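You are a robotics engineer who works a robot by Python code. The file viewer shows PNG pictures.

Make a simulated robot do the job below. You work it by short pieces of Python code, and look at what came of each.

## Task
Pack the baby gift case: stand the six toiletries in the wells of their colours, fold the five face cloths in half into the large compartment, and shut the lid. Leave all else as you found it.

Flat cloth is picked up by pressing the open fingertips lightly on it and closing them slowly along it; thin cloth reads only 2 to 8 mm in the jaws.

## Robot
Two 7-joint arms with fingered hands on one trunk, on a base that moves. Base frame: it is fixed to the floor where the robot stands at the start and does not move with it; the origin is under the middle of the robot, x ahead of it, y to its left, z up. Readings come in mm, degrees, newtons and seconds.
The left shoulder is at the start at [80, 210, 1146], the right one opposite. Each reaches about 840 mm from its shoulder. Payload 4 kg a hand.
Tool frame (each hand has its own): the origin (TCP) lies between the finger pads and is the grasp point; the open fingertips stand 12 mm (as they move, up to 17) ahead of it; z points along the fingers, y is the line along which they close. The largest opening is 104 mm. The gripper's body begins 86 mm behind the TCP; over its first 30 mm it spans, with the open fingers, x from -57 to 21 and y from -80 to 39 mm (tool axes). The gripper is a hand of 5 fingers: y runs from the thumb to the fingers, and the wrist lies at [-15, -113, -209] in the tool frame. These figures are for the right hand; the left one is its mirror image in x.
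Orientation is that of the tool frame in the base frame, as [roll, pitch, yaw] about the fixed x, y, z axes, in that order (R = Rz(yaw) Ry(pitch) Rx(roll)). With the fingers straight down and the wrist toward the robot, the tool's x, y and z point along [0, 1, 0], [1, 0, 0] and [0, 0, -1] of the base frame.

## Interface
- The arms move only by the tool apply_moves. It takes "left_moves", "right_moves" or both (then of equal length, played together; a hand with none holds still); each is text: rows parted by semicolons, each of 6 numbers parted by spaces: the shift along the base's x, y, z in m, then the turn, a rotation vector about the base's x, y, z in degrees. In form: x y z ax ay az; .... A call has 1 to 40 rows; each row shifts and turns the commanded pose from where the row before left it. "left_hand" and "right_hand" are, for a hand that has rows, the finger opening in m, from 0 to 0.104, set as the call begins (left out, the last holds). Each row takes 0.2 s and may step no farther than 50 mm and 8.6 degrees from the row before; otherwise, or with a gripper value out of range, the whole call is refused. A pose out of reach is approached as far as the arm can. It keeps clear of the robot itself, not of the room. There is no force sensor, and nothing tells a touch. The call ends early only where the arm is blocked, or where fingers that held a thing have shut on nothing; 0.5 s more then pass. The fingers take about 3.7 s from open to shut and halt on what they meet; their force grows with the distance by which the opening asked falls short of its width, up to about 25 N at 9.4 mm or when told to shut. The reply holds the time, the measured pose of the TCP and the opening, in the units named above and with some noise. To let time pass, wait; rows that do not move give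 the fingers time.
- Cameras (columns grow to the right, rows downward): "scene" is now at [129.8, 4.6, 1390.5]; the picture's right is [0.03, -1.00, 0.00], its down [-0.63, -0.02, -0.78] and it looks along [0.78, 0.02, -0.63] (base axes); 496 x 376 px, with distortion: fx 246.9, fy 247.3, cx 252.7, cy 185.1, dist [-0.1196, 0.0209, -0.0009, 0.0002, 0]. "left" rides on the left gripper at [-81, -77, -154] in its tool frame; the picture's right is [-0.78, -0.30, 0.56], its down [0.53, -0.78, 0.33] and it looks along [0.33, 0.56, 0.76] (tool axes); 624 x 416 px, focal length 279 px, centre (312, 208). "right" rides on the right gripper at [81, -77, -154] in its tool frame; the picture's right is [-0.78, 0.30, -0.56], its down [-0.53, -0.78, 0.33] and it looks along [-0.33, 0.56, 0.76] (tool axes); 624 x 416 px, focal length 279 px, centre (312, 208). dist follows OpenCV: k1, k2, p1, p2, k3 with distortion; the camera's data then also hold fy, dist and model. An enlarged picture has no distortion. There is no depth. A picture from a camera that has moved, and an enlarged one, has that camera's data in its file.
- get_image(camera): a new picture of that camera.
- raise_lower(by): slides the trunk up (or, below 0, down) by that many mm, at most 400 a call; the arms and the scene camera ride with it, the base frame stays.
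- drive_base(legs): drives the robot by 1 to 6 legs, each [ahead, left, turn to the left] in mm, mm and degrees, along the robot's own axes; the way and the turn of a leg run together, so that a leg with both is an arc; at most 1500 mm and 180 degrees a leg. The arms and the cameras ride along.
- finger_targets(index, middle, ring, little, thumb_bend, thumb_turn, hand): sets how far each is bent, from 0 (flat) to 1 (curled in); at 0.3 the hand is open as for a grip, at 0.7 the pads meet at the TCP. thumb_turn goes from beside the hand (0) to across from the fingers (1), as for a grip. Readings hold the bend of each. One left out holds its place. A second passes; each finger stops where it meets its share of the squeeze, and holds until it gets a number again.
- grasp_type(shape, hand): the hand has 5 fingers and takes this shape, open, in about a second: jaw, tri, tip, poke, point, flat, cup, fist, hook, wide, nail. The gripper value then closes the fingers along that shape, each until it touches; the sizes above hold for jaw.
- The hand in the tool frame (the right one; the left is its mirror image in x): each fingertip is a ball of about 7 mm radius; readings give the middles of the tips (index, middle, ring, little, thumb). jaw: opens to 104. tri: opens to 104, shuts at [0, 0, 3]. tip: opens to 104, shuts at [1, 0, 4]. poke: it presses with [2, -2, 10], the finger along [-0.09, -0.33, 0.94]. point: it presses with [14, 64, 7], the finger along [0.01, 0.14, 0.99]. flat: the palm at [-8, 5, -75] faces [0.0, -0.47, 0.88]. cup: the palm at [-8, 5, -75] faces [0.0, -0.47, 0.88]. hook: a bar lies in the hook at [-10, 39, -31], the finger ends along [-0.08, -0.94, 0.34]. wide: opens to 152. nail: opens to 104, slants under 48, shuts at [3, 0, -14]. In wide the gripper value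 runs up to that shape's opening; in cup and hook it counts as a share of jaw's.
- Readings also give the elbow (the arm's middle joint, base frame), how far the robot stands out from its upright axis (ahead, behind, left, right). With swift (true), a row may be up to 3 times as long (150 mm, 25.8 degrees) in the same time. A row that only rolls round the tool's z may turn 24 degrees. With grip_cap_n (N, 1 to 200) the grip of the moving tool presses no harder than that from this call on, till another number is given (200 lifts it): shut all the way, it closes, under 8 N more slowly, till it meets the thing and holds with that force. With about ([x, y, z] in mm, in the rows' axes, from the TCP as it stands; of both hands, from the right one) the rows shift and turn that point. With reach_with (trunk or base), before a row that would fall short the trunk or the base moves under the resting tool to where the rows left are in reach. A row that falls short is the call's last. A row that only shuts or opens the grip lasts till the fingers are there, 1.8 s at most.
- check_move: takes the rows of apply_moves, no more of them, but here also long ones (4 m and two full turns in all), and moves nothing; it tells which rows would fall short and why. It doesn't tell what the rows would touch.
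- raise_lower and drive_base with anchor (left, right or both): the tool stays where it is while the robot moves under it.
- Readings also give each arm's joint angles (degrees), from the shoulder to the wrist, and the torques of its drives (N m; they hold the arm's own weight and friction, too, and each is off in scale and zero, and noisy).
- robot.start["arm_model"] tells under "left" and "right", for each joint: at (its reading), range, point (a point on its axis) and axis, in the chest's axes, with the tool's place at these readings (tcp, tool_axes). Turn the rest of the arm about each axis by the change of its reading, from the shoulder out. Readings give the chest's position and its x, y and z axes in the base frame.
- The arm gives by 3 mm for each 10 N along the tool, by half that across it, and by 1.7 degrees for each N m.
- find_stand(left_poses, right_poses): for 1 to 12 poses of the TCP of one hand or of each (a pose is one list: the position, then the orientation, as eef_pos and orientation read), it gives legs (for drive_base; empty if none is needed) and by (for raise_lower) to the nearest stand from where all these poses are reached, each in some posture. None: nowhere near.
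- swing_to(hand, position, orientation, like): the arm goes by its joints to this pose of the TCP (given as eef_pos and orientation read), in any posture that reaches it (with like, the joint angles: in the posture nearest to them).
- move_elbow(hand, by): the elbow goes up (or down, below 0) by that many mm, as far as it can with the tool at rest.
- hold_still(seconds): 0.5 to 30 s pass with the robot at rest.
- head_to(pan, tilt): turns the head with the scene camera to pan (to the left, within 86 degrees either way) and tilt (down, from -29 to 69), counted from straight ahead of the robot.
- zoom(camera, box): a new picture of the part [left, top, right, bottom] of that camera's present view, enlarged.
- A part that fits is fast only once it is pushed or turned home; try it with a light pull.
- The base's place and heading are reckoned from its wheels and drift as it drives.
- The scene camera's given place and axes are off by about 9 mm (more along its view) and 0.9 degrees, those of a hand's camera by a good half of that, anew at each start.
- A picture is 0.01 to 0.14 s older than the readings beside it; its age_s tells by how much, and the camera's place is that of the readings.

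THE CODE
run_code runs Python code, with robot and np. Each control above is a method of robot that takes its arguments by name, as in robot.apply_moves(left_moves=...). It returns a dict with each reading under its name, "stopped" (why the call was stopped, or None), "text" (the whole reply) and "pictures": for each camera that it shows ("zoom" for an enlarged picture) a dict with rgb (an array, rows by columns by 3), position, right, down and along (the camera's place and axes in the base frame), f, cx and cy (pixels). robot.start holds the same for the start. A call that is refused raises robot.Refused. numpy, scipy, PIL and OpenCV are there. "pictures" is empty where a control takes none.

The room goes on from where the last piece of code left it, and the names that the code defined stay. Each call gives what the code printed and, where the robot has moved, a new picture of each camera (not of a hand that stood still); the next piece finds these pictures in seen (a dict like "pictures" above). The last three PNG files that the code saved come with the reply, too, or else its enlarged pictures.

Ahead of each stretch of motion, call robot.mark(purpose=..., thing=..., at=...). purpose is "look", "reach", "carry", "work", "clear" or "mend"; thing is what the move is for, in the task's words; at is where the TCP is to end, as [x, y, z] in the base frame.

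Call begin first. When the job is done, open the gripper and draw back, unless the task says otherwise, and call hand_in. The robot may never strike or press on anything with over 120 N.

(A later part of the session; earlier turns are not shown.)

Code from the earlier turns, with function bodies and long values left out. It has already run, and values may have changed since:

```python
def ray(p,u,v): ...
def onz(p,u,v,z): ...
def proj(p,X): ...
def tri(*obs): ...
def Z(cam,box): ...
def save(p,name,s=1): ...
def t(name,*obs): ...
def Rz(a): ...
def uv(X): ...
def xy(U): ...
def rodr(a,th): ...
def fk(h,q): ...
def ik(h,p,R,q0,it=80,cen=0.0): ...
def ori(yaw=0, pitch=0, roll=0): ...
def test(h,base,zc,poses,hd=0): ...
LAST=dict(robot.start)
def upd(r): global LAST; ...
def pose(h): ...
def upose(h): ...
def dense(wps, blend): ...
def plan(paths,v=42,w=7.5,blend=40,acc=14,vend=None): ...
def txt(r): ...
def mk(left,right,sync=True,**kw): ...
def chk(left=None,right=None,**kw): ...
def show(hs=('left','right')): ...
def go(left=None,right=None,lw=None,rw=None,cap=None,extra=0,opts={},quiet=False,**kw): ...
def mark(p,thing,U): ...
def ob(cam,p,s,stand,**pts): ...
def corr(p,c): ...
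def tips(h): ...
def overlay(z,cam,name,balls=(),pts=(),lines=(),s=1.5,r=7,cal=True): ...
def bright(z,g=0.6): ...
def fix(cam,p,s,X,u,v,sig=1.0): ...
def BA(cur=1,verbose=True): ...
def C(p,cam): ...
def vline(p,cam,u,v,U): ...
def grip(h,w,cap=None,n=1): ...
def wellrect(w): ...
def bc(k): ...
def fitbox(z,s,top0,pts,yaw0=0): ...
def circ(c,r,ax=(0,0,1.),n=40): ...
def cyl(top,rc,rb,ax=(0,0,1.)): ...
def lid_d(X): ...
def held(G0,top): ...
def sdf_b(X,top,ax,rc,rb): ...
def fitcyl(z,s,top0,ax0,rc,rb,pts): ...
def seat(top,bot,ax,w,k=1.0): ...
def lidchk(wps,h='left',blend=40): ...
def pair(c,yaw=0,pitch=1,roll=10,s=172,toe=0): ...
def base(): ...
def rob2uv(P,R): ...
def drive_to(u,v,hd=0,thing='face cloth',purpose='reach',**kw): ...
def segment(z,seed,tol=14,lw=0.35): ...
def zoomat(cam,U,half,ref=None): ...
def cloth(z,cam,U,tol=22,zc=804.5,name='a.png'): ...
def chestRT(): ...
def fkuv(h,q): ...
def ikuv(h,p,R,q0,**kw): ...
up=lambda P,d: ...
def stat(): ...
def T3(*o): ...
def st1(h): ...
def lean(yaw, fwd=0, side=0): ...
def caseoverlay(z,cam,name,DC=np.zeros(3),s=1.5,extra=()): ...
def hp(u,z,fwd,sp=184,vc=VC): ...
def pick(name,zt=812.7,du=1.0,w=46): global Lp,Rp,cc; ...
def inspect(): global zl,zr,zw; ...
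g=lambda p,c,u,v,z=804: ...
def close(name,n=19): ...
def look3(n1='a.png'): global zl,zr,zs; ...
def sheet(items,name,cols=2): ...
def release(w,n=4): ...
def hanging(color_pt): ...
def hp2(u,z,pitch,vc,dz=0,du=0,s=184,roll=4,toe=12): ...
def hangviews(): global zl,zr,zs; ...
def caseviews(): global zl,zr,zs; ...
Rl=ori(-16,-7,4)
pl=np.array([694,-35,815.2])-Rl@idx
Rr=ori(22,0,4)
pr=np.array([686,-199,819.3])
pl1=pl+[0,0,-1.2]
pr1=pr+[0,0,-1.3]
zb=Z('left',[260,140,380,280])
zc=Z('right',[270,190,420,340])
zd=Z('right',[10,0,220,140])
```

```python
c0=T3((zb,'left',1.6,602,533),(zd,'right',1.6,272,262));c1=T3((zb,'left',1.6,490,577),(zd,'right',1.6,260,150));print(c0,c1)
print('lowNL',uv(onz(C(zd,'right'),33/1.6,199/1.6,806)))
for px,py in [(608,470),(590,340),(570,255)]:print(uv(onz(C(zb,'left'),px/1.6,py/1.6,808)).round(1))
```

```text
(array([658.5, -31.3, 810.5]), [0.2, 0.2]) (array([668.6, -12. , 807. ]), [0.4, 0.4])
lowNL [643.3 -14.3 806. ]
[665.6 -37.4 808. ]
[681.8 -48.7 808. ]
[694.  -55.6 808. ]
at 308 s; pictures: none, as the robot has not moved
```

```python
Rl=ori(-17,0.8,2)
pl=np.array([668,-27,814.0])-Rl@np.array([0,-40,3.3]);print(pl)
cur=upose('left')
mark('mend','yellow face cloth (smooth the top half)',pl)
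go(left=[(cur[0]+[2,0,16],cur[1]),(pl+[0,0,20],Rl),(pl+[0,0,12],Rl)],lw=64,v=8,extra=1,quiet=True)
go(left=[(pl,Rl)],v=5,vend=3,extra=1,quiet=True,sync=False);stat()
print([uv(t).round(1) for t in tips('left')[[0,1,4]]])
zb=Z('left',[220,100,420,360]);save(bright(zb,0.5),'a.png',1.6)
zd=Z('right',[10,0,260,170]);save(bright(zd,0.55),'b.png',1.6)
```

```text
[706.2 -38.8 817.9]
left cmd-z 817.9 z 817.9 w 65.0 tips z [814.4 814.9 814.5] tq [0.6, 4.23, 3.26, 3.35, -0.19, 0.45, 0.06]
right cmd-z 818.0 z 818.6 w 34.6 tips z [815.1 814.6 815.3] tq [0.29, 4.98, 2.6, 5.4, -0.18, 0.32, -0.04]
[array([739.6, -59.3, 814.4]), array([745.3, -40.5, 814.9]), array([667.1, -26.4, 814.5])]
at 311 s; pictures: scene, left, a.png, b.png
```

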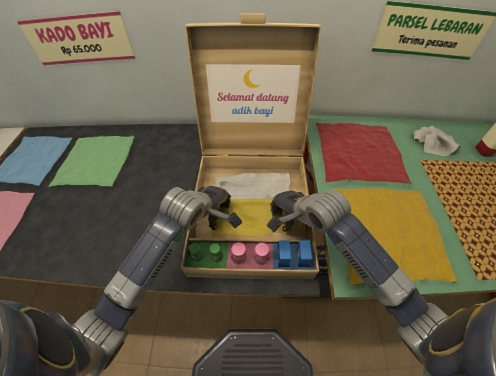

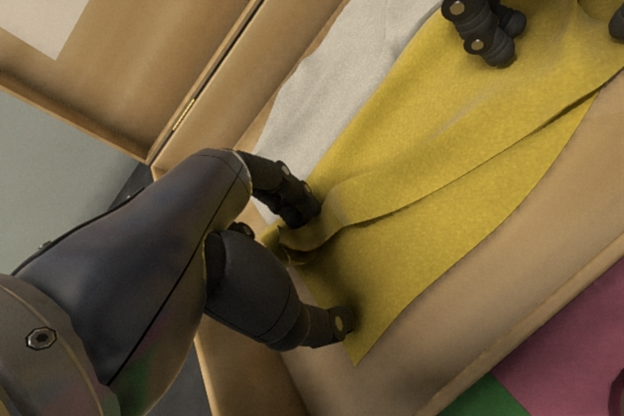

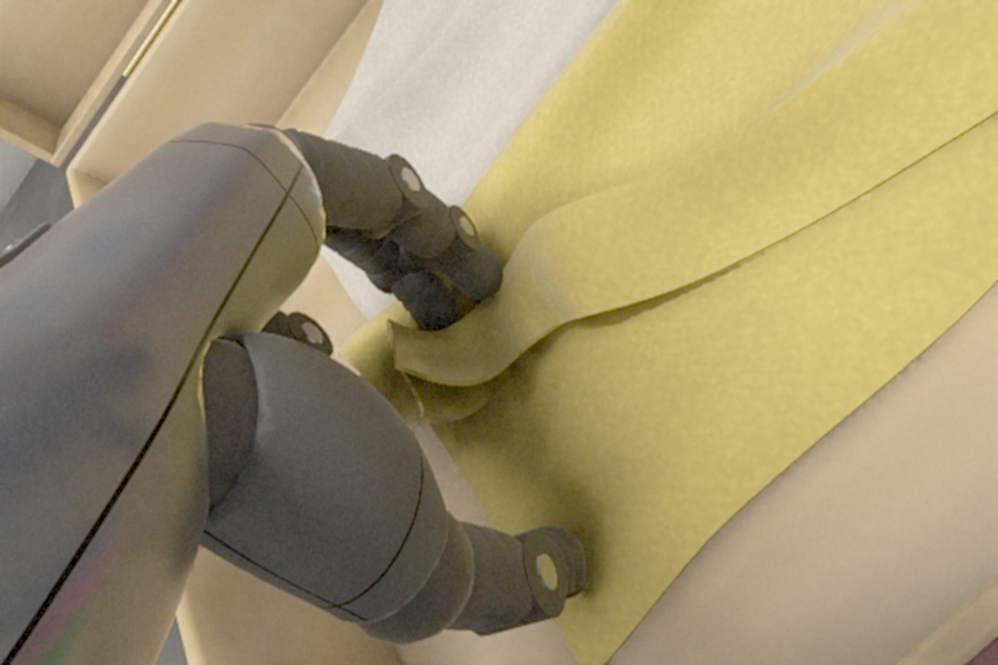

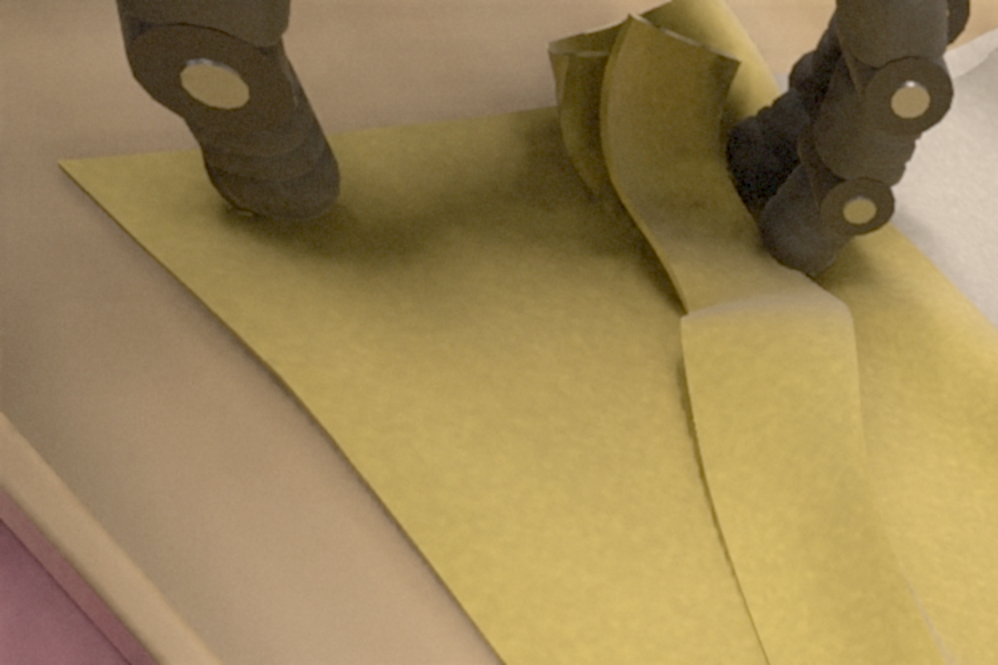

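```python
U=np.array([738,-35,812])
zb=zoomat('left',U,40);save(bright(zb,0.45),'a.png',1.6)
zd=zoomat('right',U,45);save(bright(zd,0.45),'b.png',1.6)
za=zoomat('scene',U,60);save(bright(za,0.55),'c.png',1.6)
```

```text
at 311 s; pictures: a.png, b.png, c.png
```

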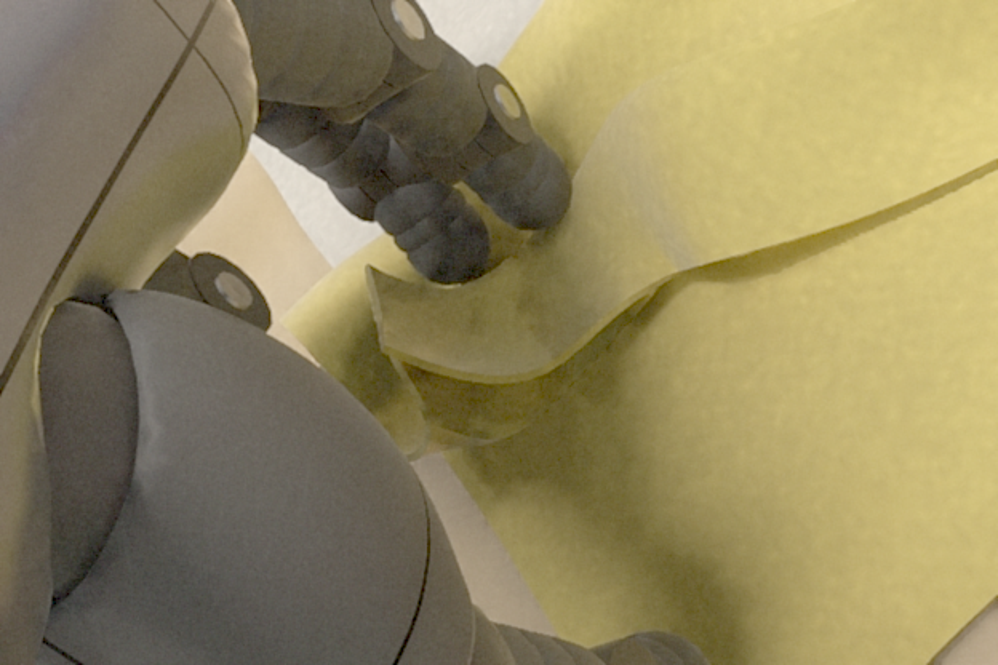

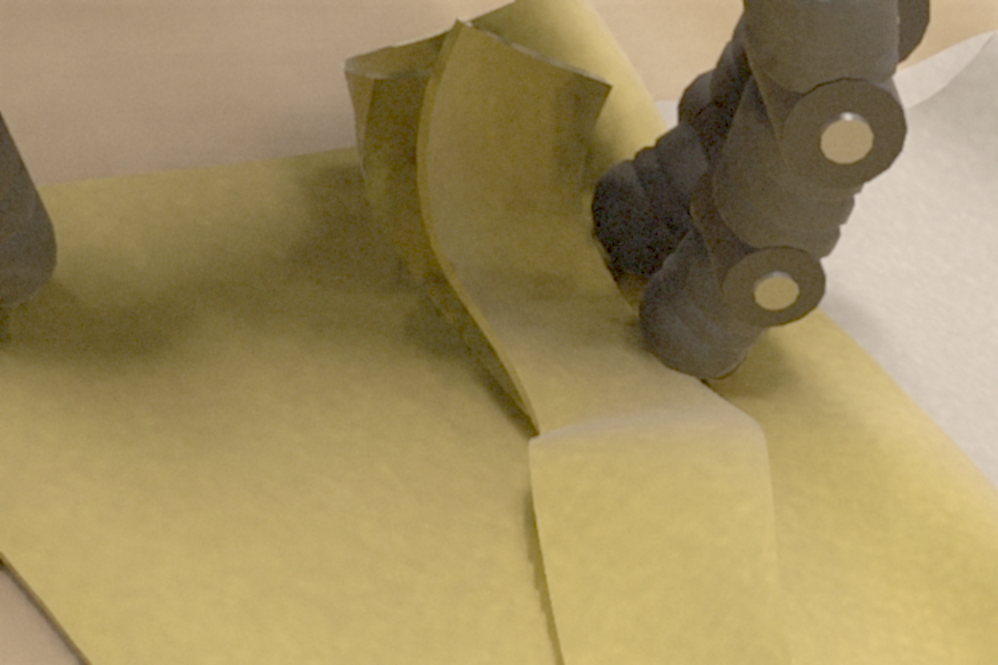

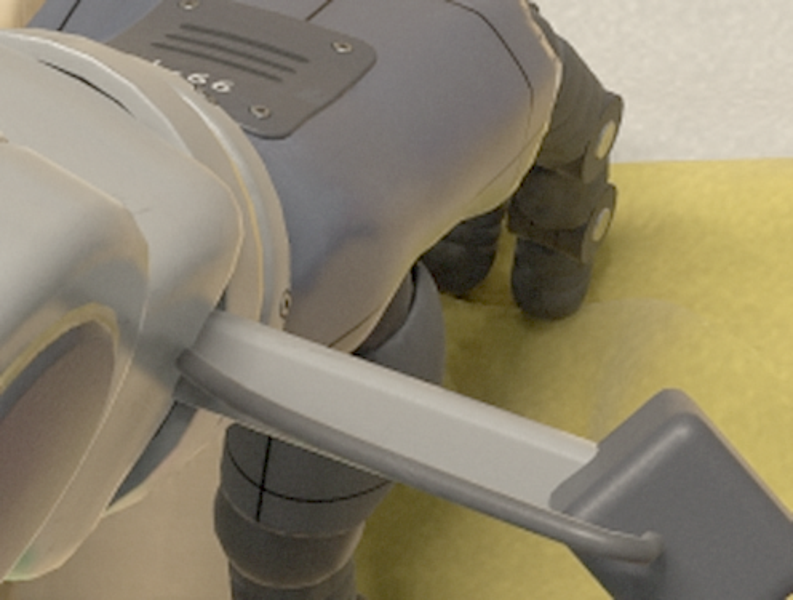

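```python
for nm,a_,b_ in [('corner',(384,348),(460,20)),('crest end',(368,265),(611,85)),('2nd fold end',(415,458),(346,65)),('edge kink',(690,268),(534,437)),('crest kink',(630,95),(762,430)),('edge mid',(520,378),(440,255))]:
    print(nm,T3((zb,'left',1.6,*a_),(zd,'right',1.6,*b_)))
print(uv(onz(C(zb,'left'),283/1.6,322/1.6,812)))
caseviews()
```

```text
corner (array([718.9, -33. , 839.7]), [0.7, 0.7])
crest end (array([742. , -33.4, 829.4]), [0.7, 0.7])
2nd fold end (array([716.3, -18.3, 821.3]), [0.6, 0.6])
edge kink (array([706.2, -68. , 814.9]), [0.6, 0.6])
crest kink (array([729.8, -80.7, 822.1]), [0.5, 0.5])
edge mid (array([719.1, -35.1, 808.9]), [1.6, 1.6])
[768.   -4.8 812. ]
at 311 s; pictures: a.png, b.png, c.png
```

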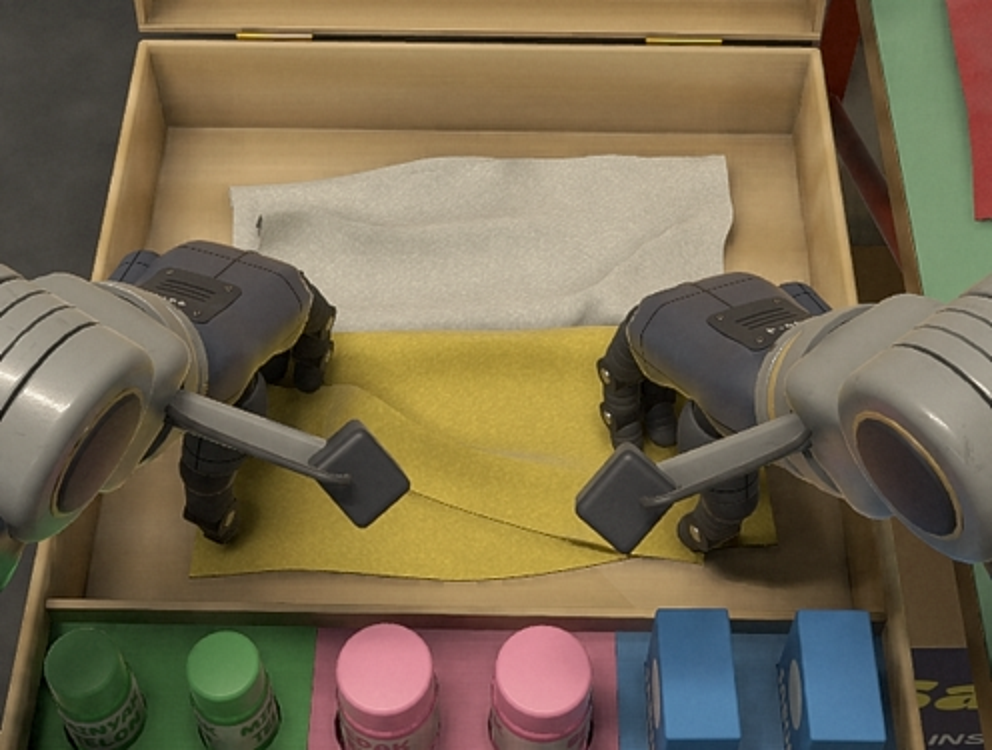

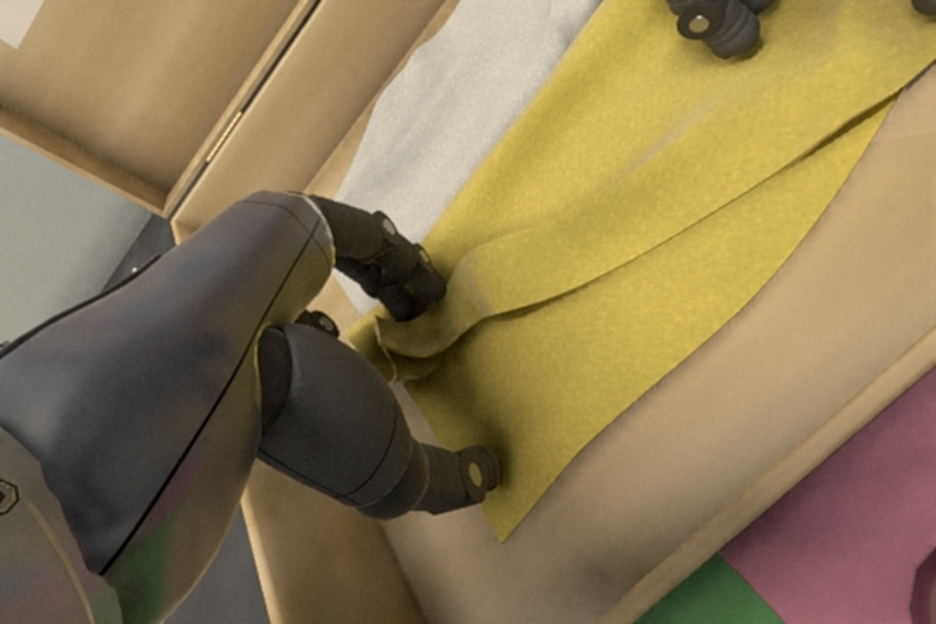

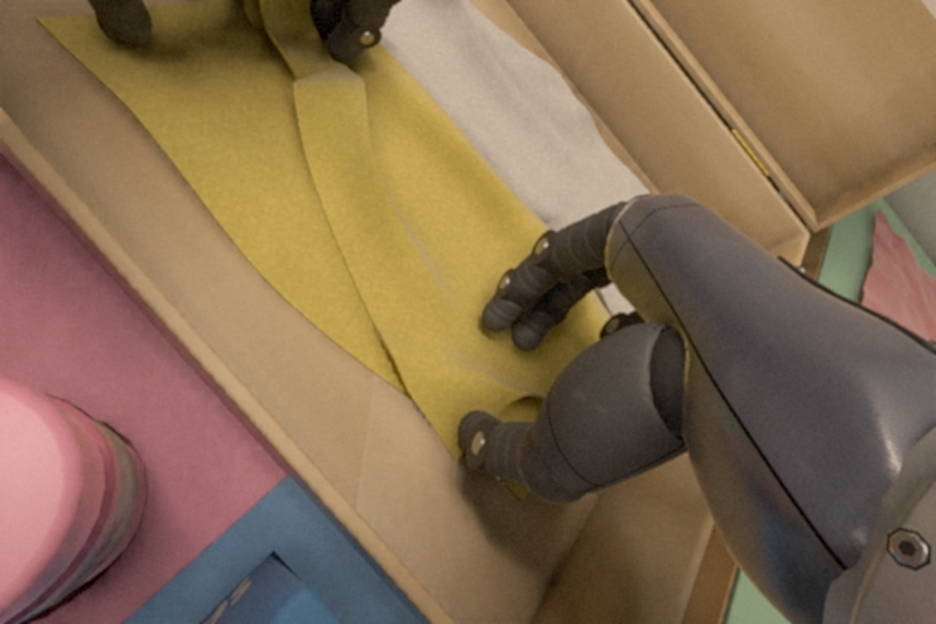

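```python
Rl=ori(-14,-8,2)
mid20=np.array([9.5,18,4.8])
p1=np.array([722,-38,820])-Rl@np.array([9.5,28,5]);p2=np.array([692,-35,819.5])-Rl@mid20
print(p1,p2,p2+Rl@np.array([0,-18,3]),p2+Rl@[-81,-77,-154])
cur=upose('left')
mark('mend','yellow face cloth (smooth the top half)',p2)
go(left=[(cur[0]+[0,0,4],ori(-16,-2,2)),(p1,Rl),(p2,Rl)],lw=20,v=4,extra=2,quiet=True);stat()
print([uv(t).round(1) for t in tips('left')[[0,1,4]]])
U=np.array([685,-35,812])
zb=zoomat('left',U,55);save(bright(zb,0.45),'a.png',1.6)
zd=zoomat('right',U,60);save(bright(zd,0.45),'b.png',1.6)
zs=Z('scene',[185,150,325,260]);save(bright(zs,0.9),'c.png',2)
```

```text
[693.4 -41.  828.5] [673.  -40.3 826.4] [655.3 -35.9 826. ] [ 598.8 -111.1  986.7]
left cmd-z 826.4 z 825.2 w 8.0 tips z [819.6 820.8 823.6] tq [0.53, 4.97, 3.65, 3.51, -0.26, 0.7, 0.08]
right cmd-z 818.0 z 818.8 w 34.6 tips z [815.3 814.8 816.6] tq [0.1, 4.98, 2.65, 5.36, -0.13, 0.17, -0.02]
[array([680.2, -52.1, 819.6]), array([684.4, -34.7, 820.8]), array([660.4, -37.5, 823.6])]
at 314 s; pictures: scene, left, a.png, b.png, c.png
```

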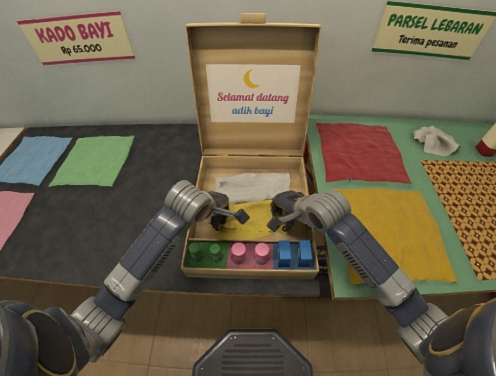

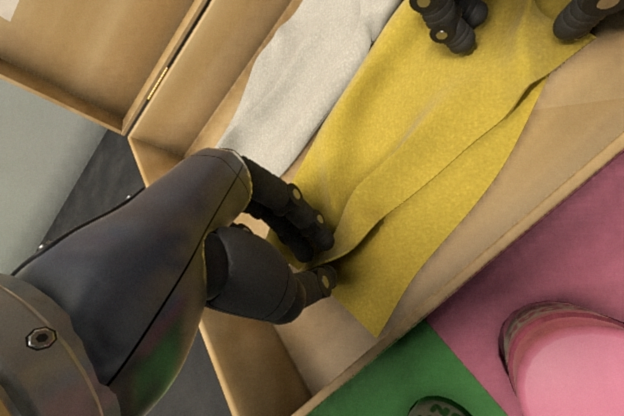

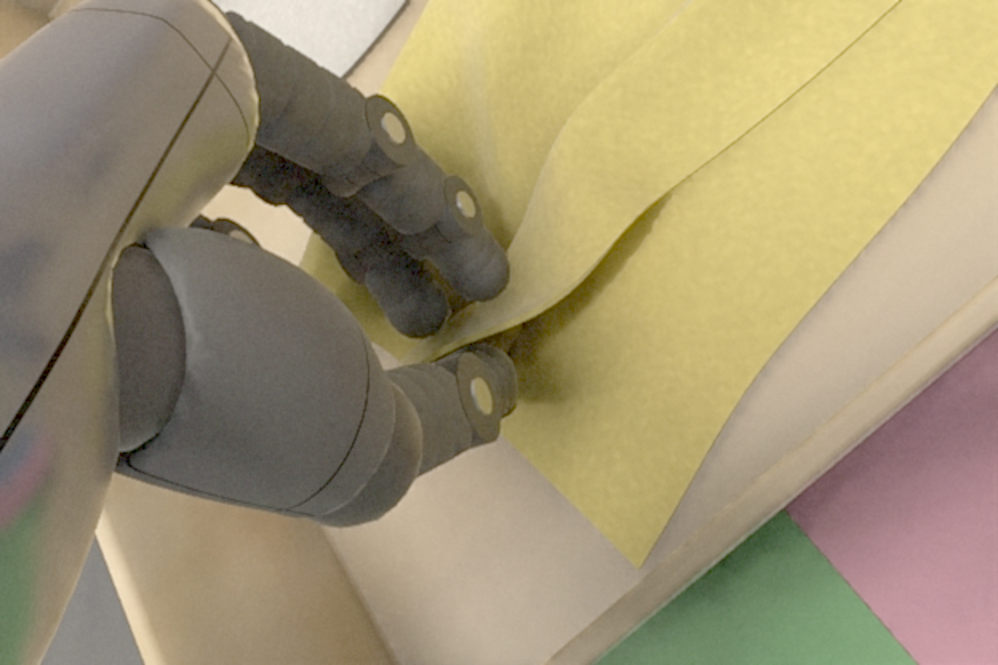

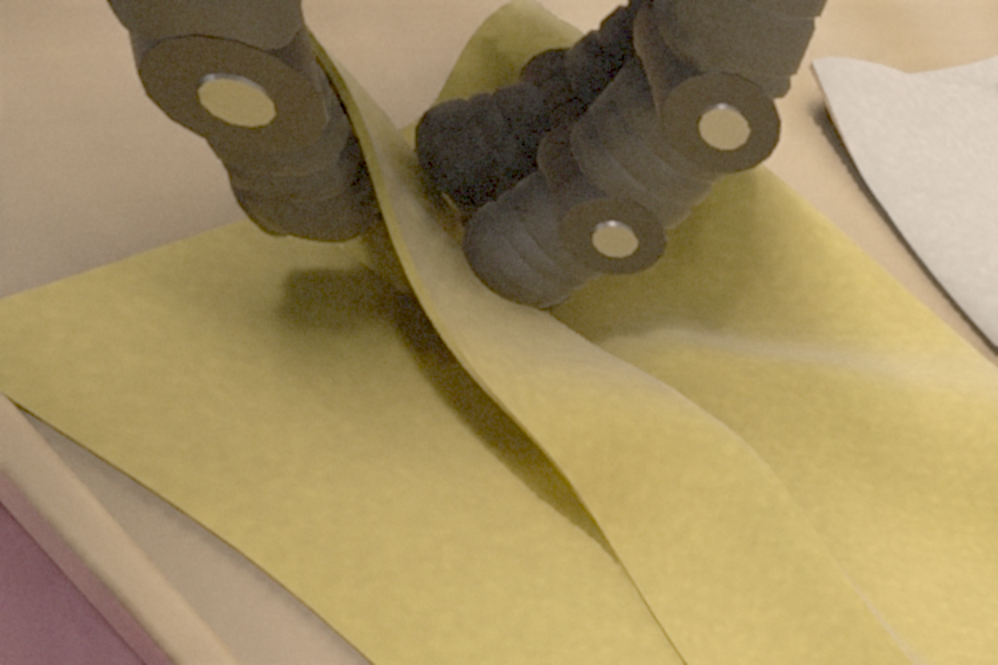

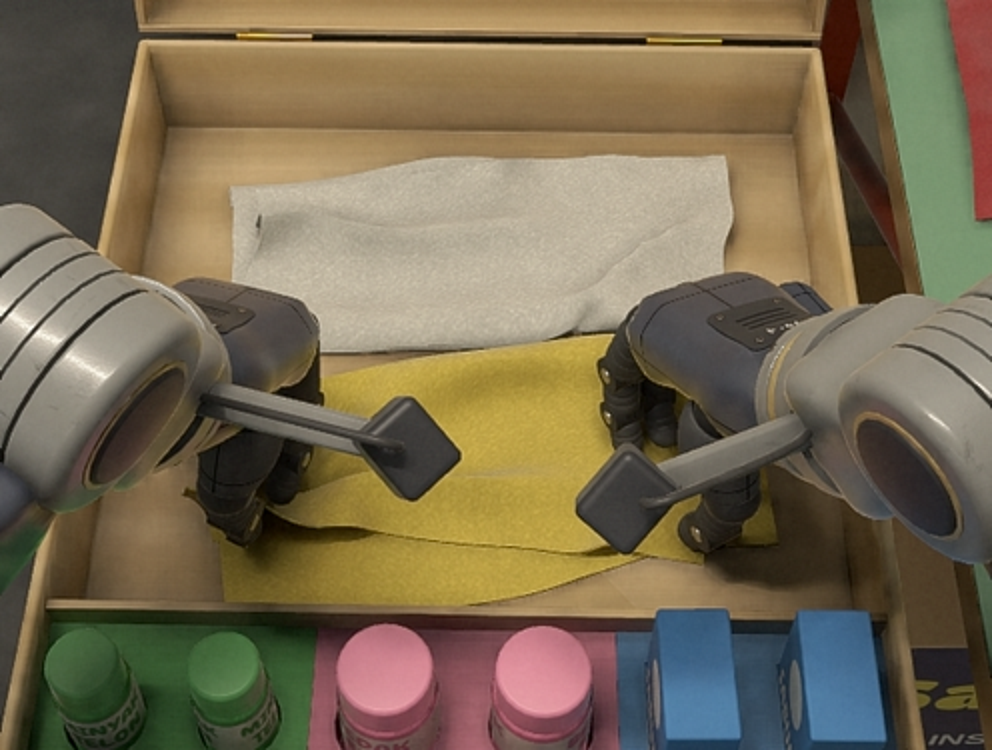

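```python
cl=upose('left');cr=(pr1+[2,-19,1.3],Rr)
mark('mend','yellow face cloth (take the top edge anew)',cl[0])
go(left=[(p2,Rl)],right=[cr],v=4,quiet=True,sync=False)
go(left=[(p2,Rl)],right=[cr],lw=0,rw=0,cap=200,extra=8,sync=False,quiet=True);stat()
print(LAST['left_fingertips'],LAST['right_fingertips'])
zb=zoomat('left',np.array([675,-35,815]),55);save(bright(zb,0.45),'a.png',1.6)
zd=zoomat('right',np.array([688,-218,815]),55);save(bright(zd,0.45),'b.png',1.6)
zc=zoomat('left',np.array([688,-218,815]),60);save(bright(zc,0.55),'c.png',1.6)
```

```text
left cmd-z 826.4 z 825.1 w 0.0 tips z [820.  826.  824.8] tq [1.0, 4.77, 3.67, 3.83, -0.45, 0.57, -0.01]
right cmd-z 819.3 z 819.9 w 0.0 tips z [816.7 816.  816.1] tq [0.82, 5.6, 3.06, 5.26, -0.45, 0.01, -0.11]
[[-12.7, 6.0, 3.9], [9.4, -2.5, -0.2], [24.9, -4.7, -66.6], [36.7, -5.8, -70.9], [-5.7, -0.3, 0.1]] [[10.5, 2.0, 3.9], [-8.3, 2.4, 3.3], [-25.2, -3.8, -66.1], [-36.4, -6.2, -69.8], [-0.7, -6.8, 3.8]]
at 318 s; pictures: scene, right, left, a.png, b.png, c.png
```

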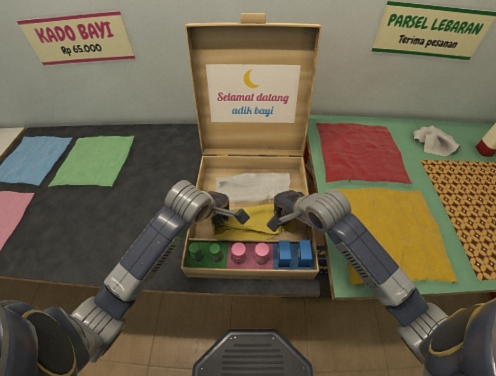

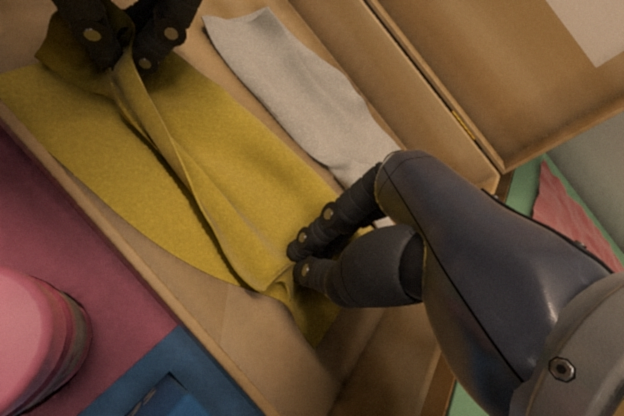

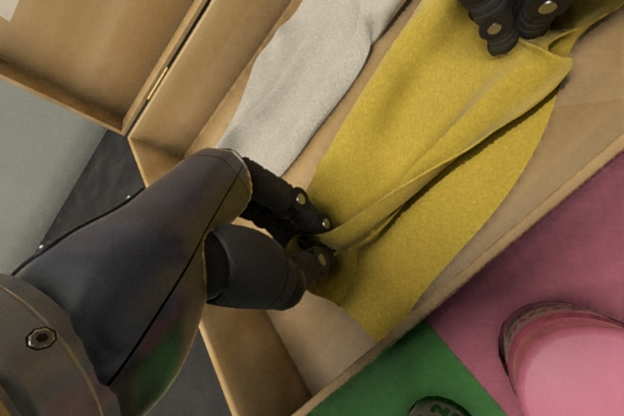

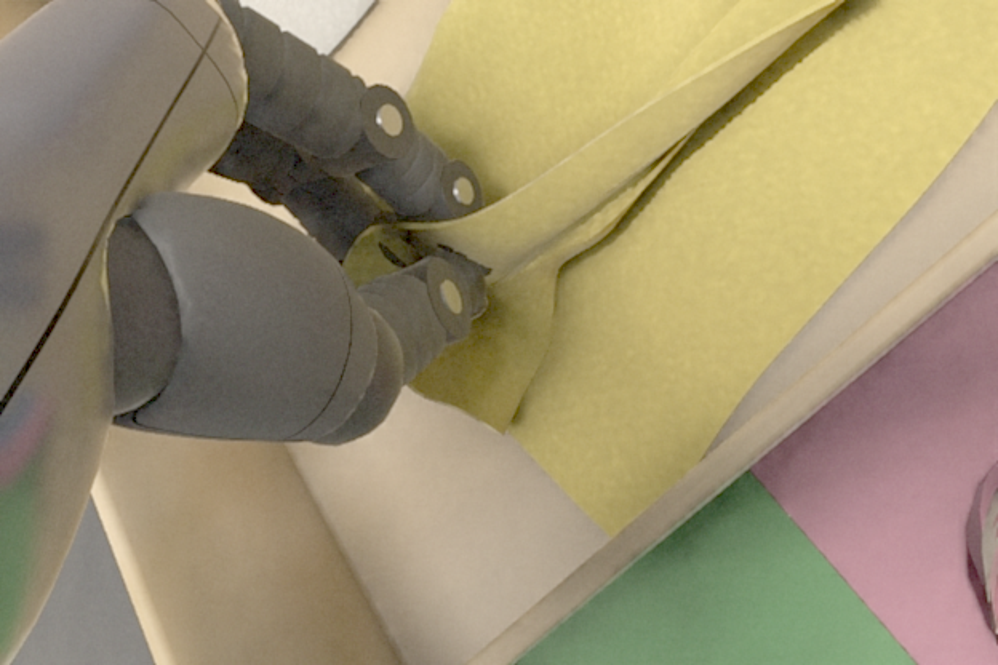

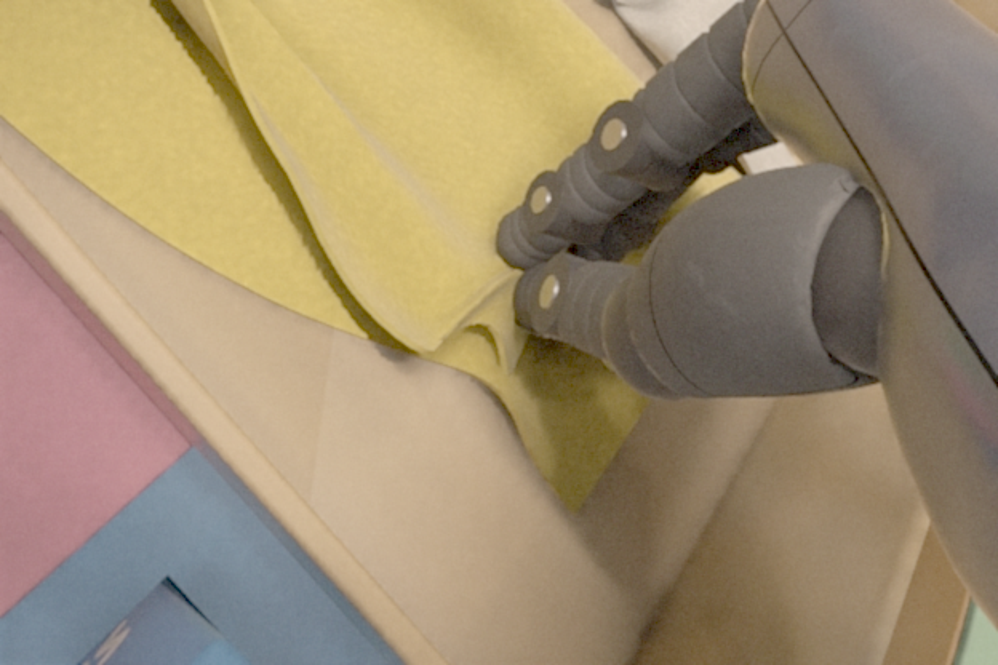

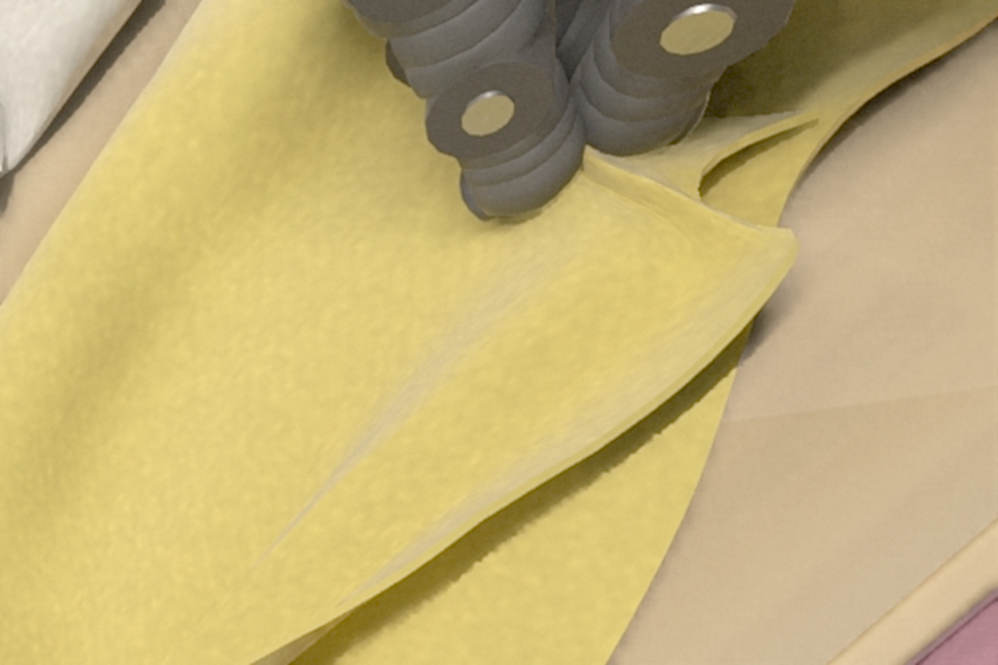

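```python
Lp=(np.array([700,-36,866.]),ori(-12,0,-2));Rp=(np.array([706,-221,862.]),ori(16,0,4))
mark('mend','yellow face cloth (lay the top half anew)',Lp[0])
go(left=[Lp],right=[Rp],v=8);caseviews()
```

```text
left uvz [699.8 -35.2 865.6] z [-0.01, -0.03, -1.0] y [0.98, -0.21, 0.0] w 0.0 q [43.0, 24.0, -69.0, 106.0, 13.0, -78.0, 21.0] elb [372. 165. 939.]
right uvz [ 706.1 -220.4  861.3] z [-0.02, 0.07, -1.0] y [0.96, 0.28, -0.0] w 0.0 q [47.0, 31.0, -78.0, 105.0, 20.0, -74.0, 26.0] elb [ 401. -473.  957.]
at 320 s; pictures: scene, right, left, a.png, b.png, c.png
```

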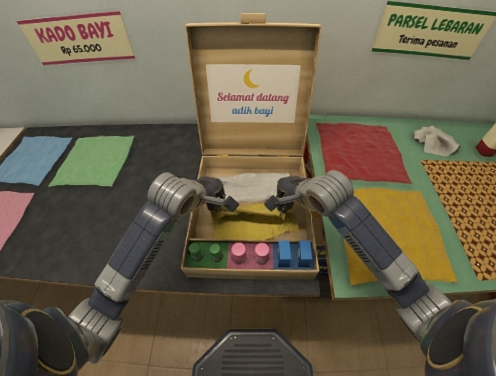

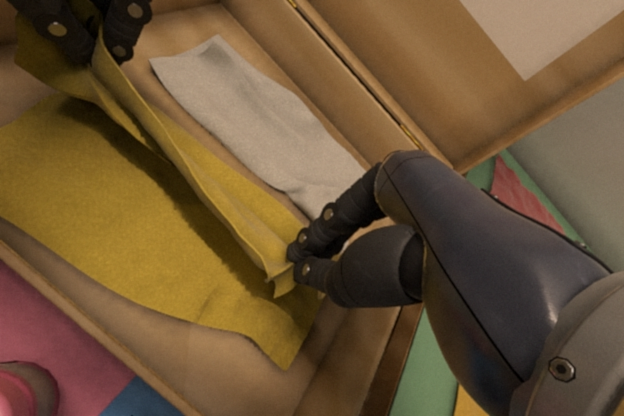

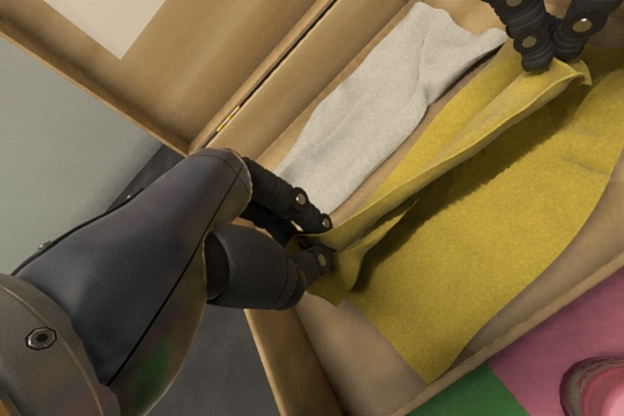

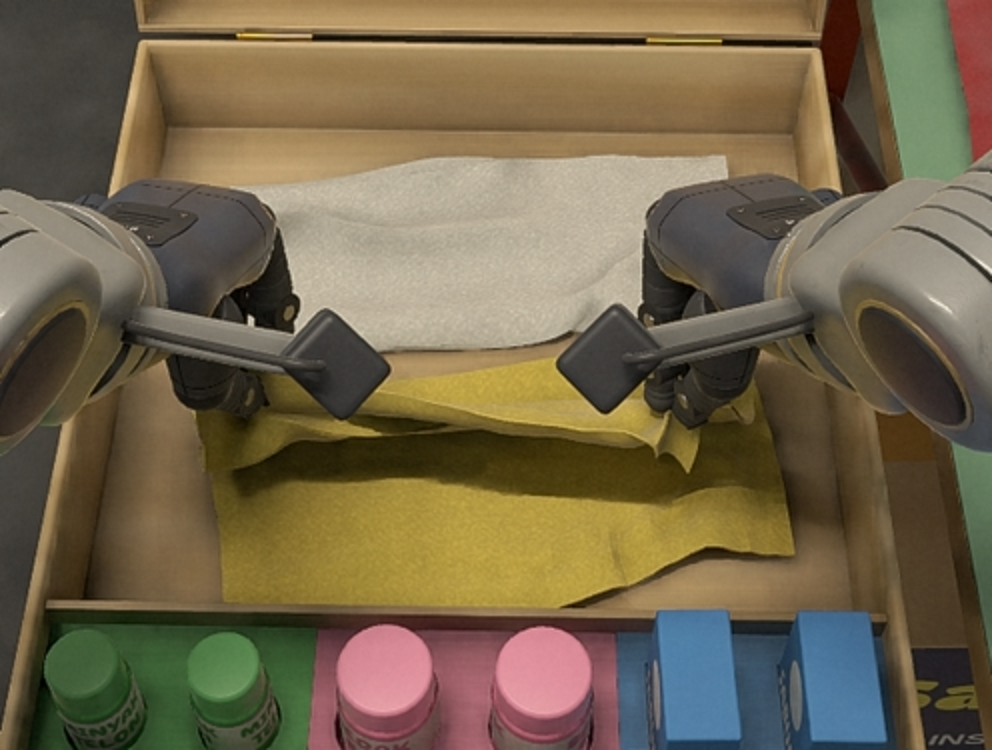

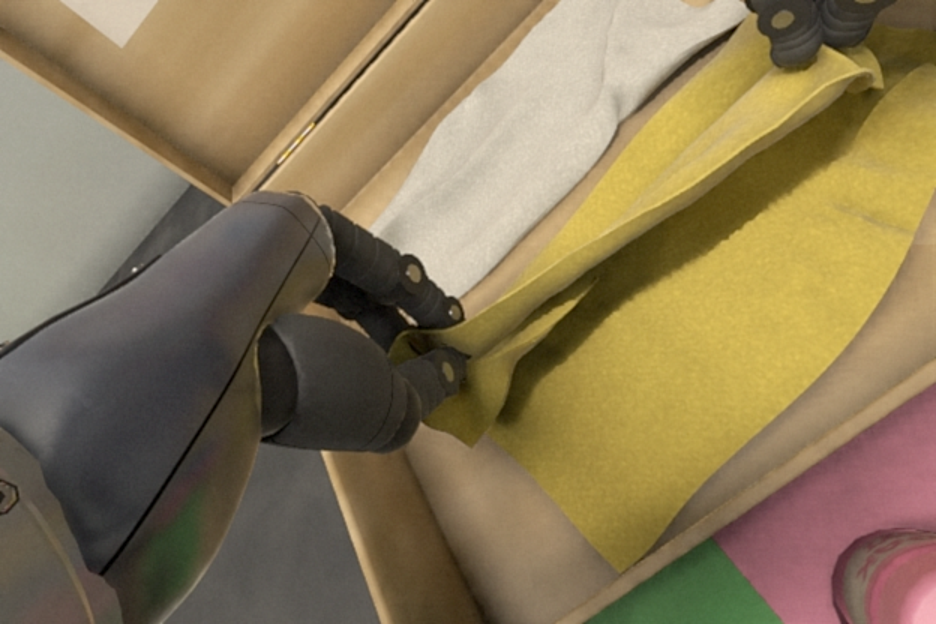

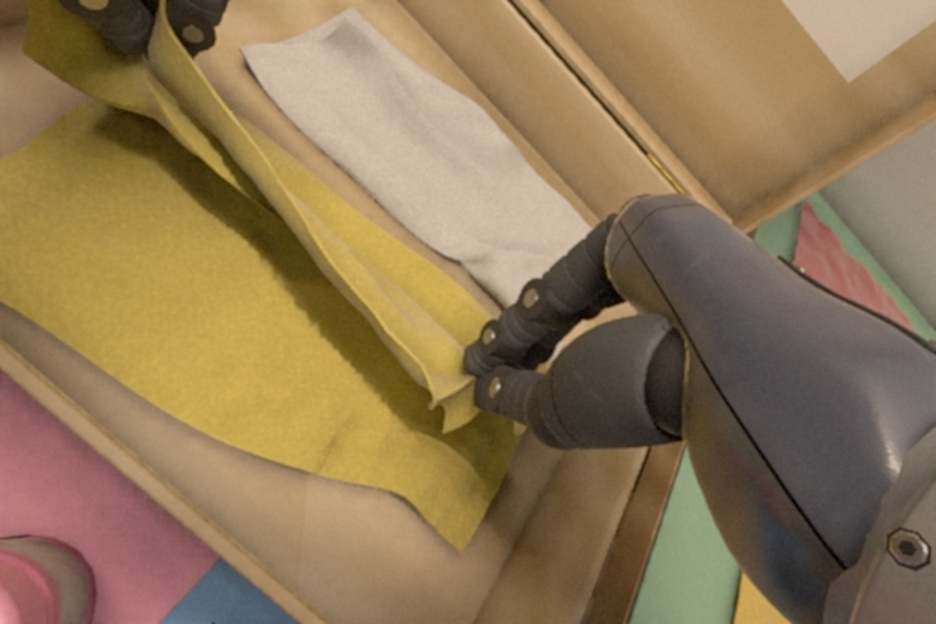

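```python
Lp=(np.array([728,-38,888.]),ori(-12,2,-3));Rp=(np.array([735,-222,884.]),ori(14,2,4))
go(left=[Lp],right=[Rp],lw=18,v=5,extra=2);caseviews()
zb=zoomat('left',Lp[0]-[0,0,10],50);save(bright(zb,0.45),'b.png',1.6)
zd=zoomat('right',Lp[0]-[0,0,20],60);save(bright(zd,0.45),'c.png',1.6)
```

```text
left uvz [727.9 -38.5 887.8] z [0.02, -0.06, -1.0] y [0.98, -0.21, 0.03] w 18.1 q [38.0, 30.0, -64.0, 104.0, 18.0, -78.0, 23.0] elb [403. 175. 952.]
right uvz [ 735.2 -222.7  883.5] z [0.02, 0.07, -1.0] y [0.97, 0.24, 0.03] w 0.0 q [41.0, 36.0, -72.0, 102.0, 21.0, -74.0, 29.0] elb [ 427. -474.  968.]
at 322 s; pictures: scene, right, left, a.png, b.png, c.png
```

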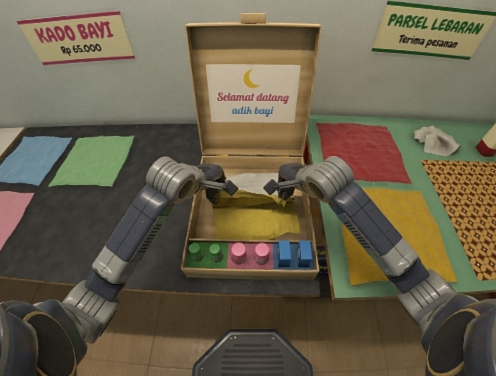

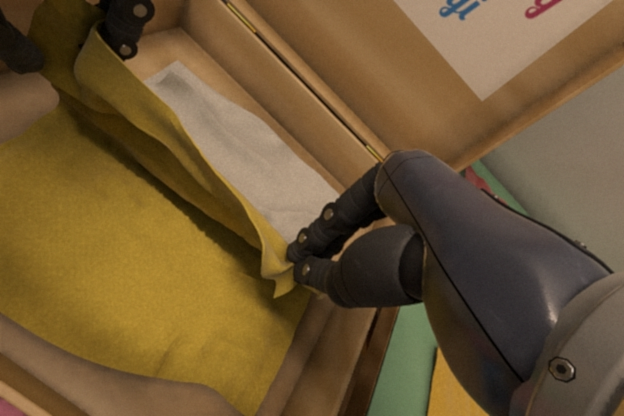

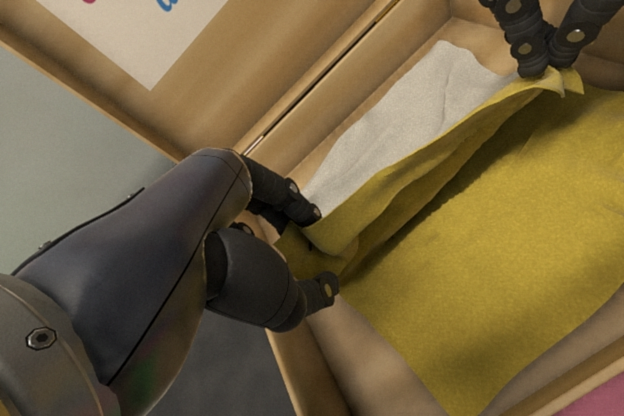

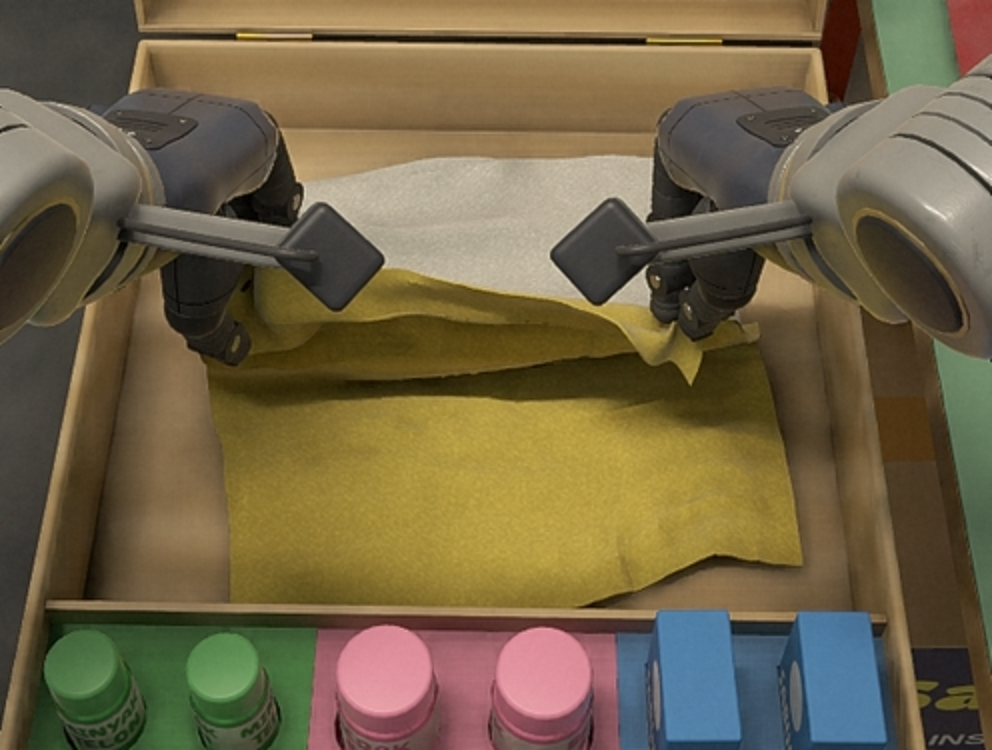

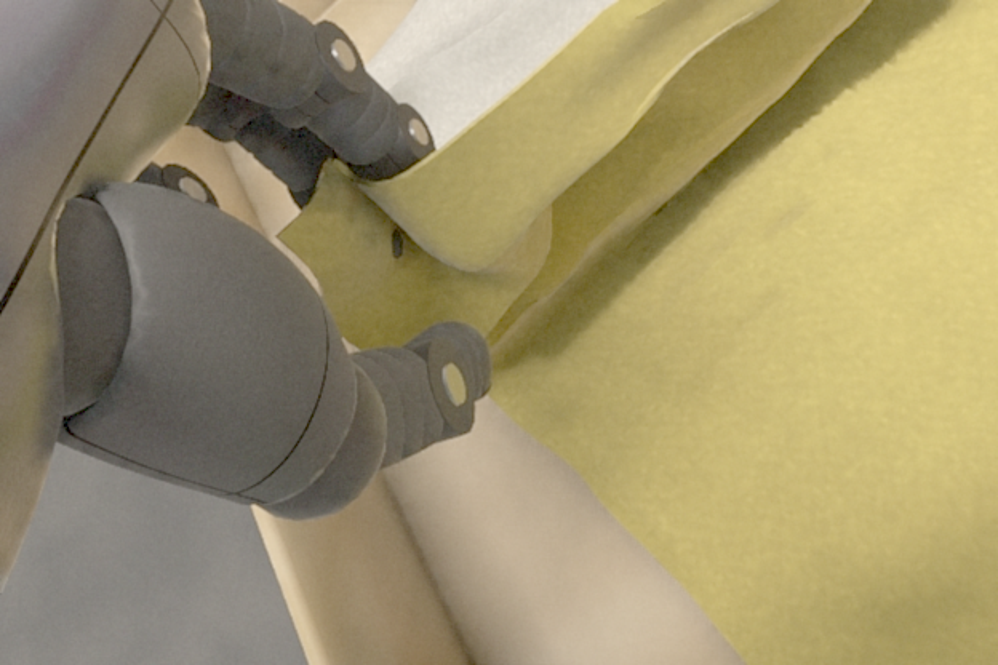

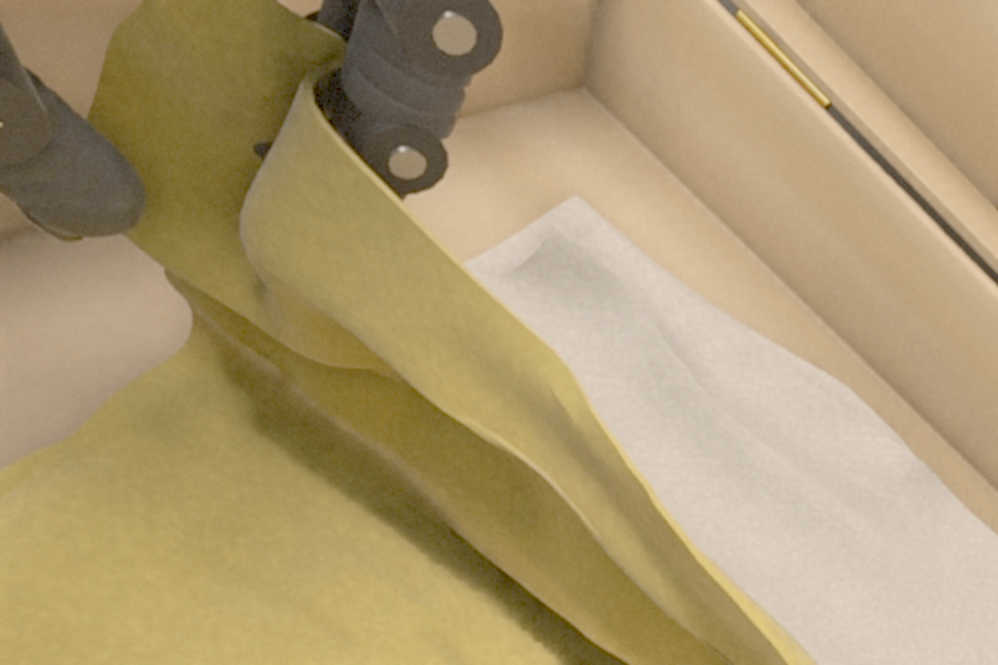

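```python
Lp=(np.array([805,-42,918.]),ori(-12,6,-3));Rp=(np.array([812,-226,912.]),ori(13,6,4))
print(lidchk([Lp],'left'),lidchk([Rp],'right'))
go(left=[Lp],right=[Rp],v=9);caseviews()
zb=zoomat('left',Lp[0]-[0,0,15],60);save(bright(zb,0.45),'b.png',1.6)
zd=zoomat('right',Lp[0]-[0,20,30],80);save(bright(zd,0.45),'c.png',1.6)
```

```text
lid clearance 67 at [805. -42. 918.]
lid clearance 59 at [ 812. -226.  912.]
67.22515188018225 58.79186097390974
left uvz [805.1 -42.2 917.9] z [0.09, -0.07, -0.99] y [0.97, -0.2, 0.11] w 19.9 q [29.0, 42.0, -58.0, 91.0, 23.0, -71.0, 25.0] elb [463. 182. 987.]
right uvz [ 811.9 -226.7  912.7] z [0.09, 0.09, -0.99] y [0.97, 0.22, 0.1] w 0.0 q [33.0, 46.0, -64.0, 90.0, 26.0, -68.0, 29.0] elb [ 478. -476. 1001.]
at 325 s; pictures: scene, right, left, a.png, b.png, c.png
```

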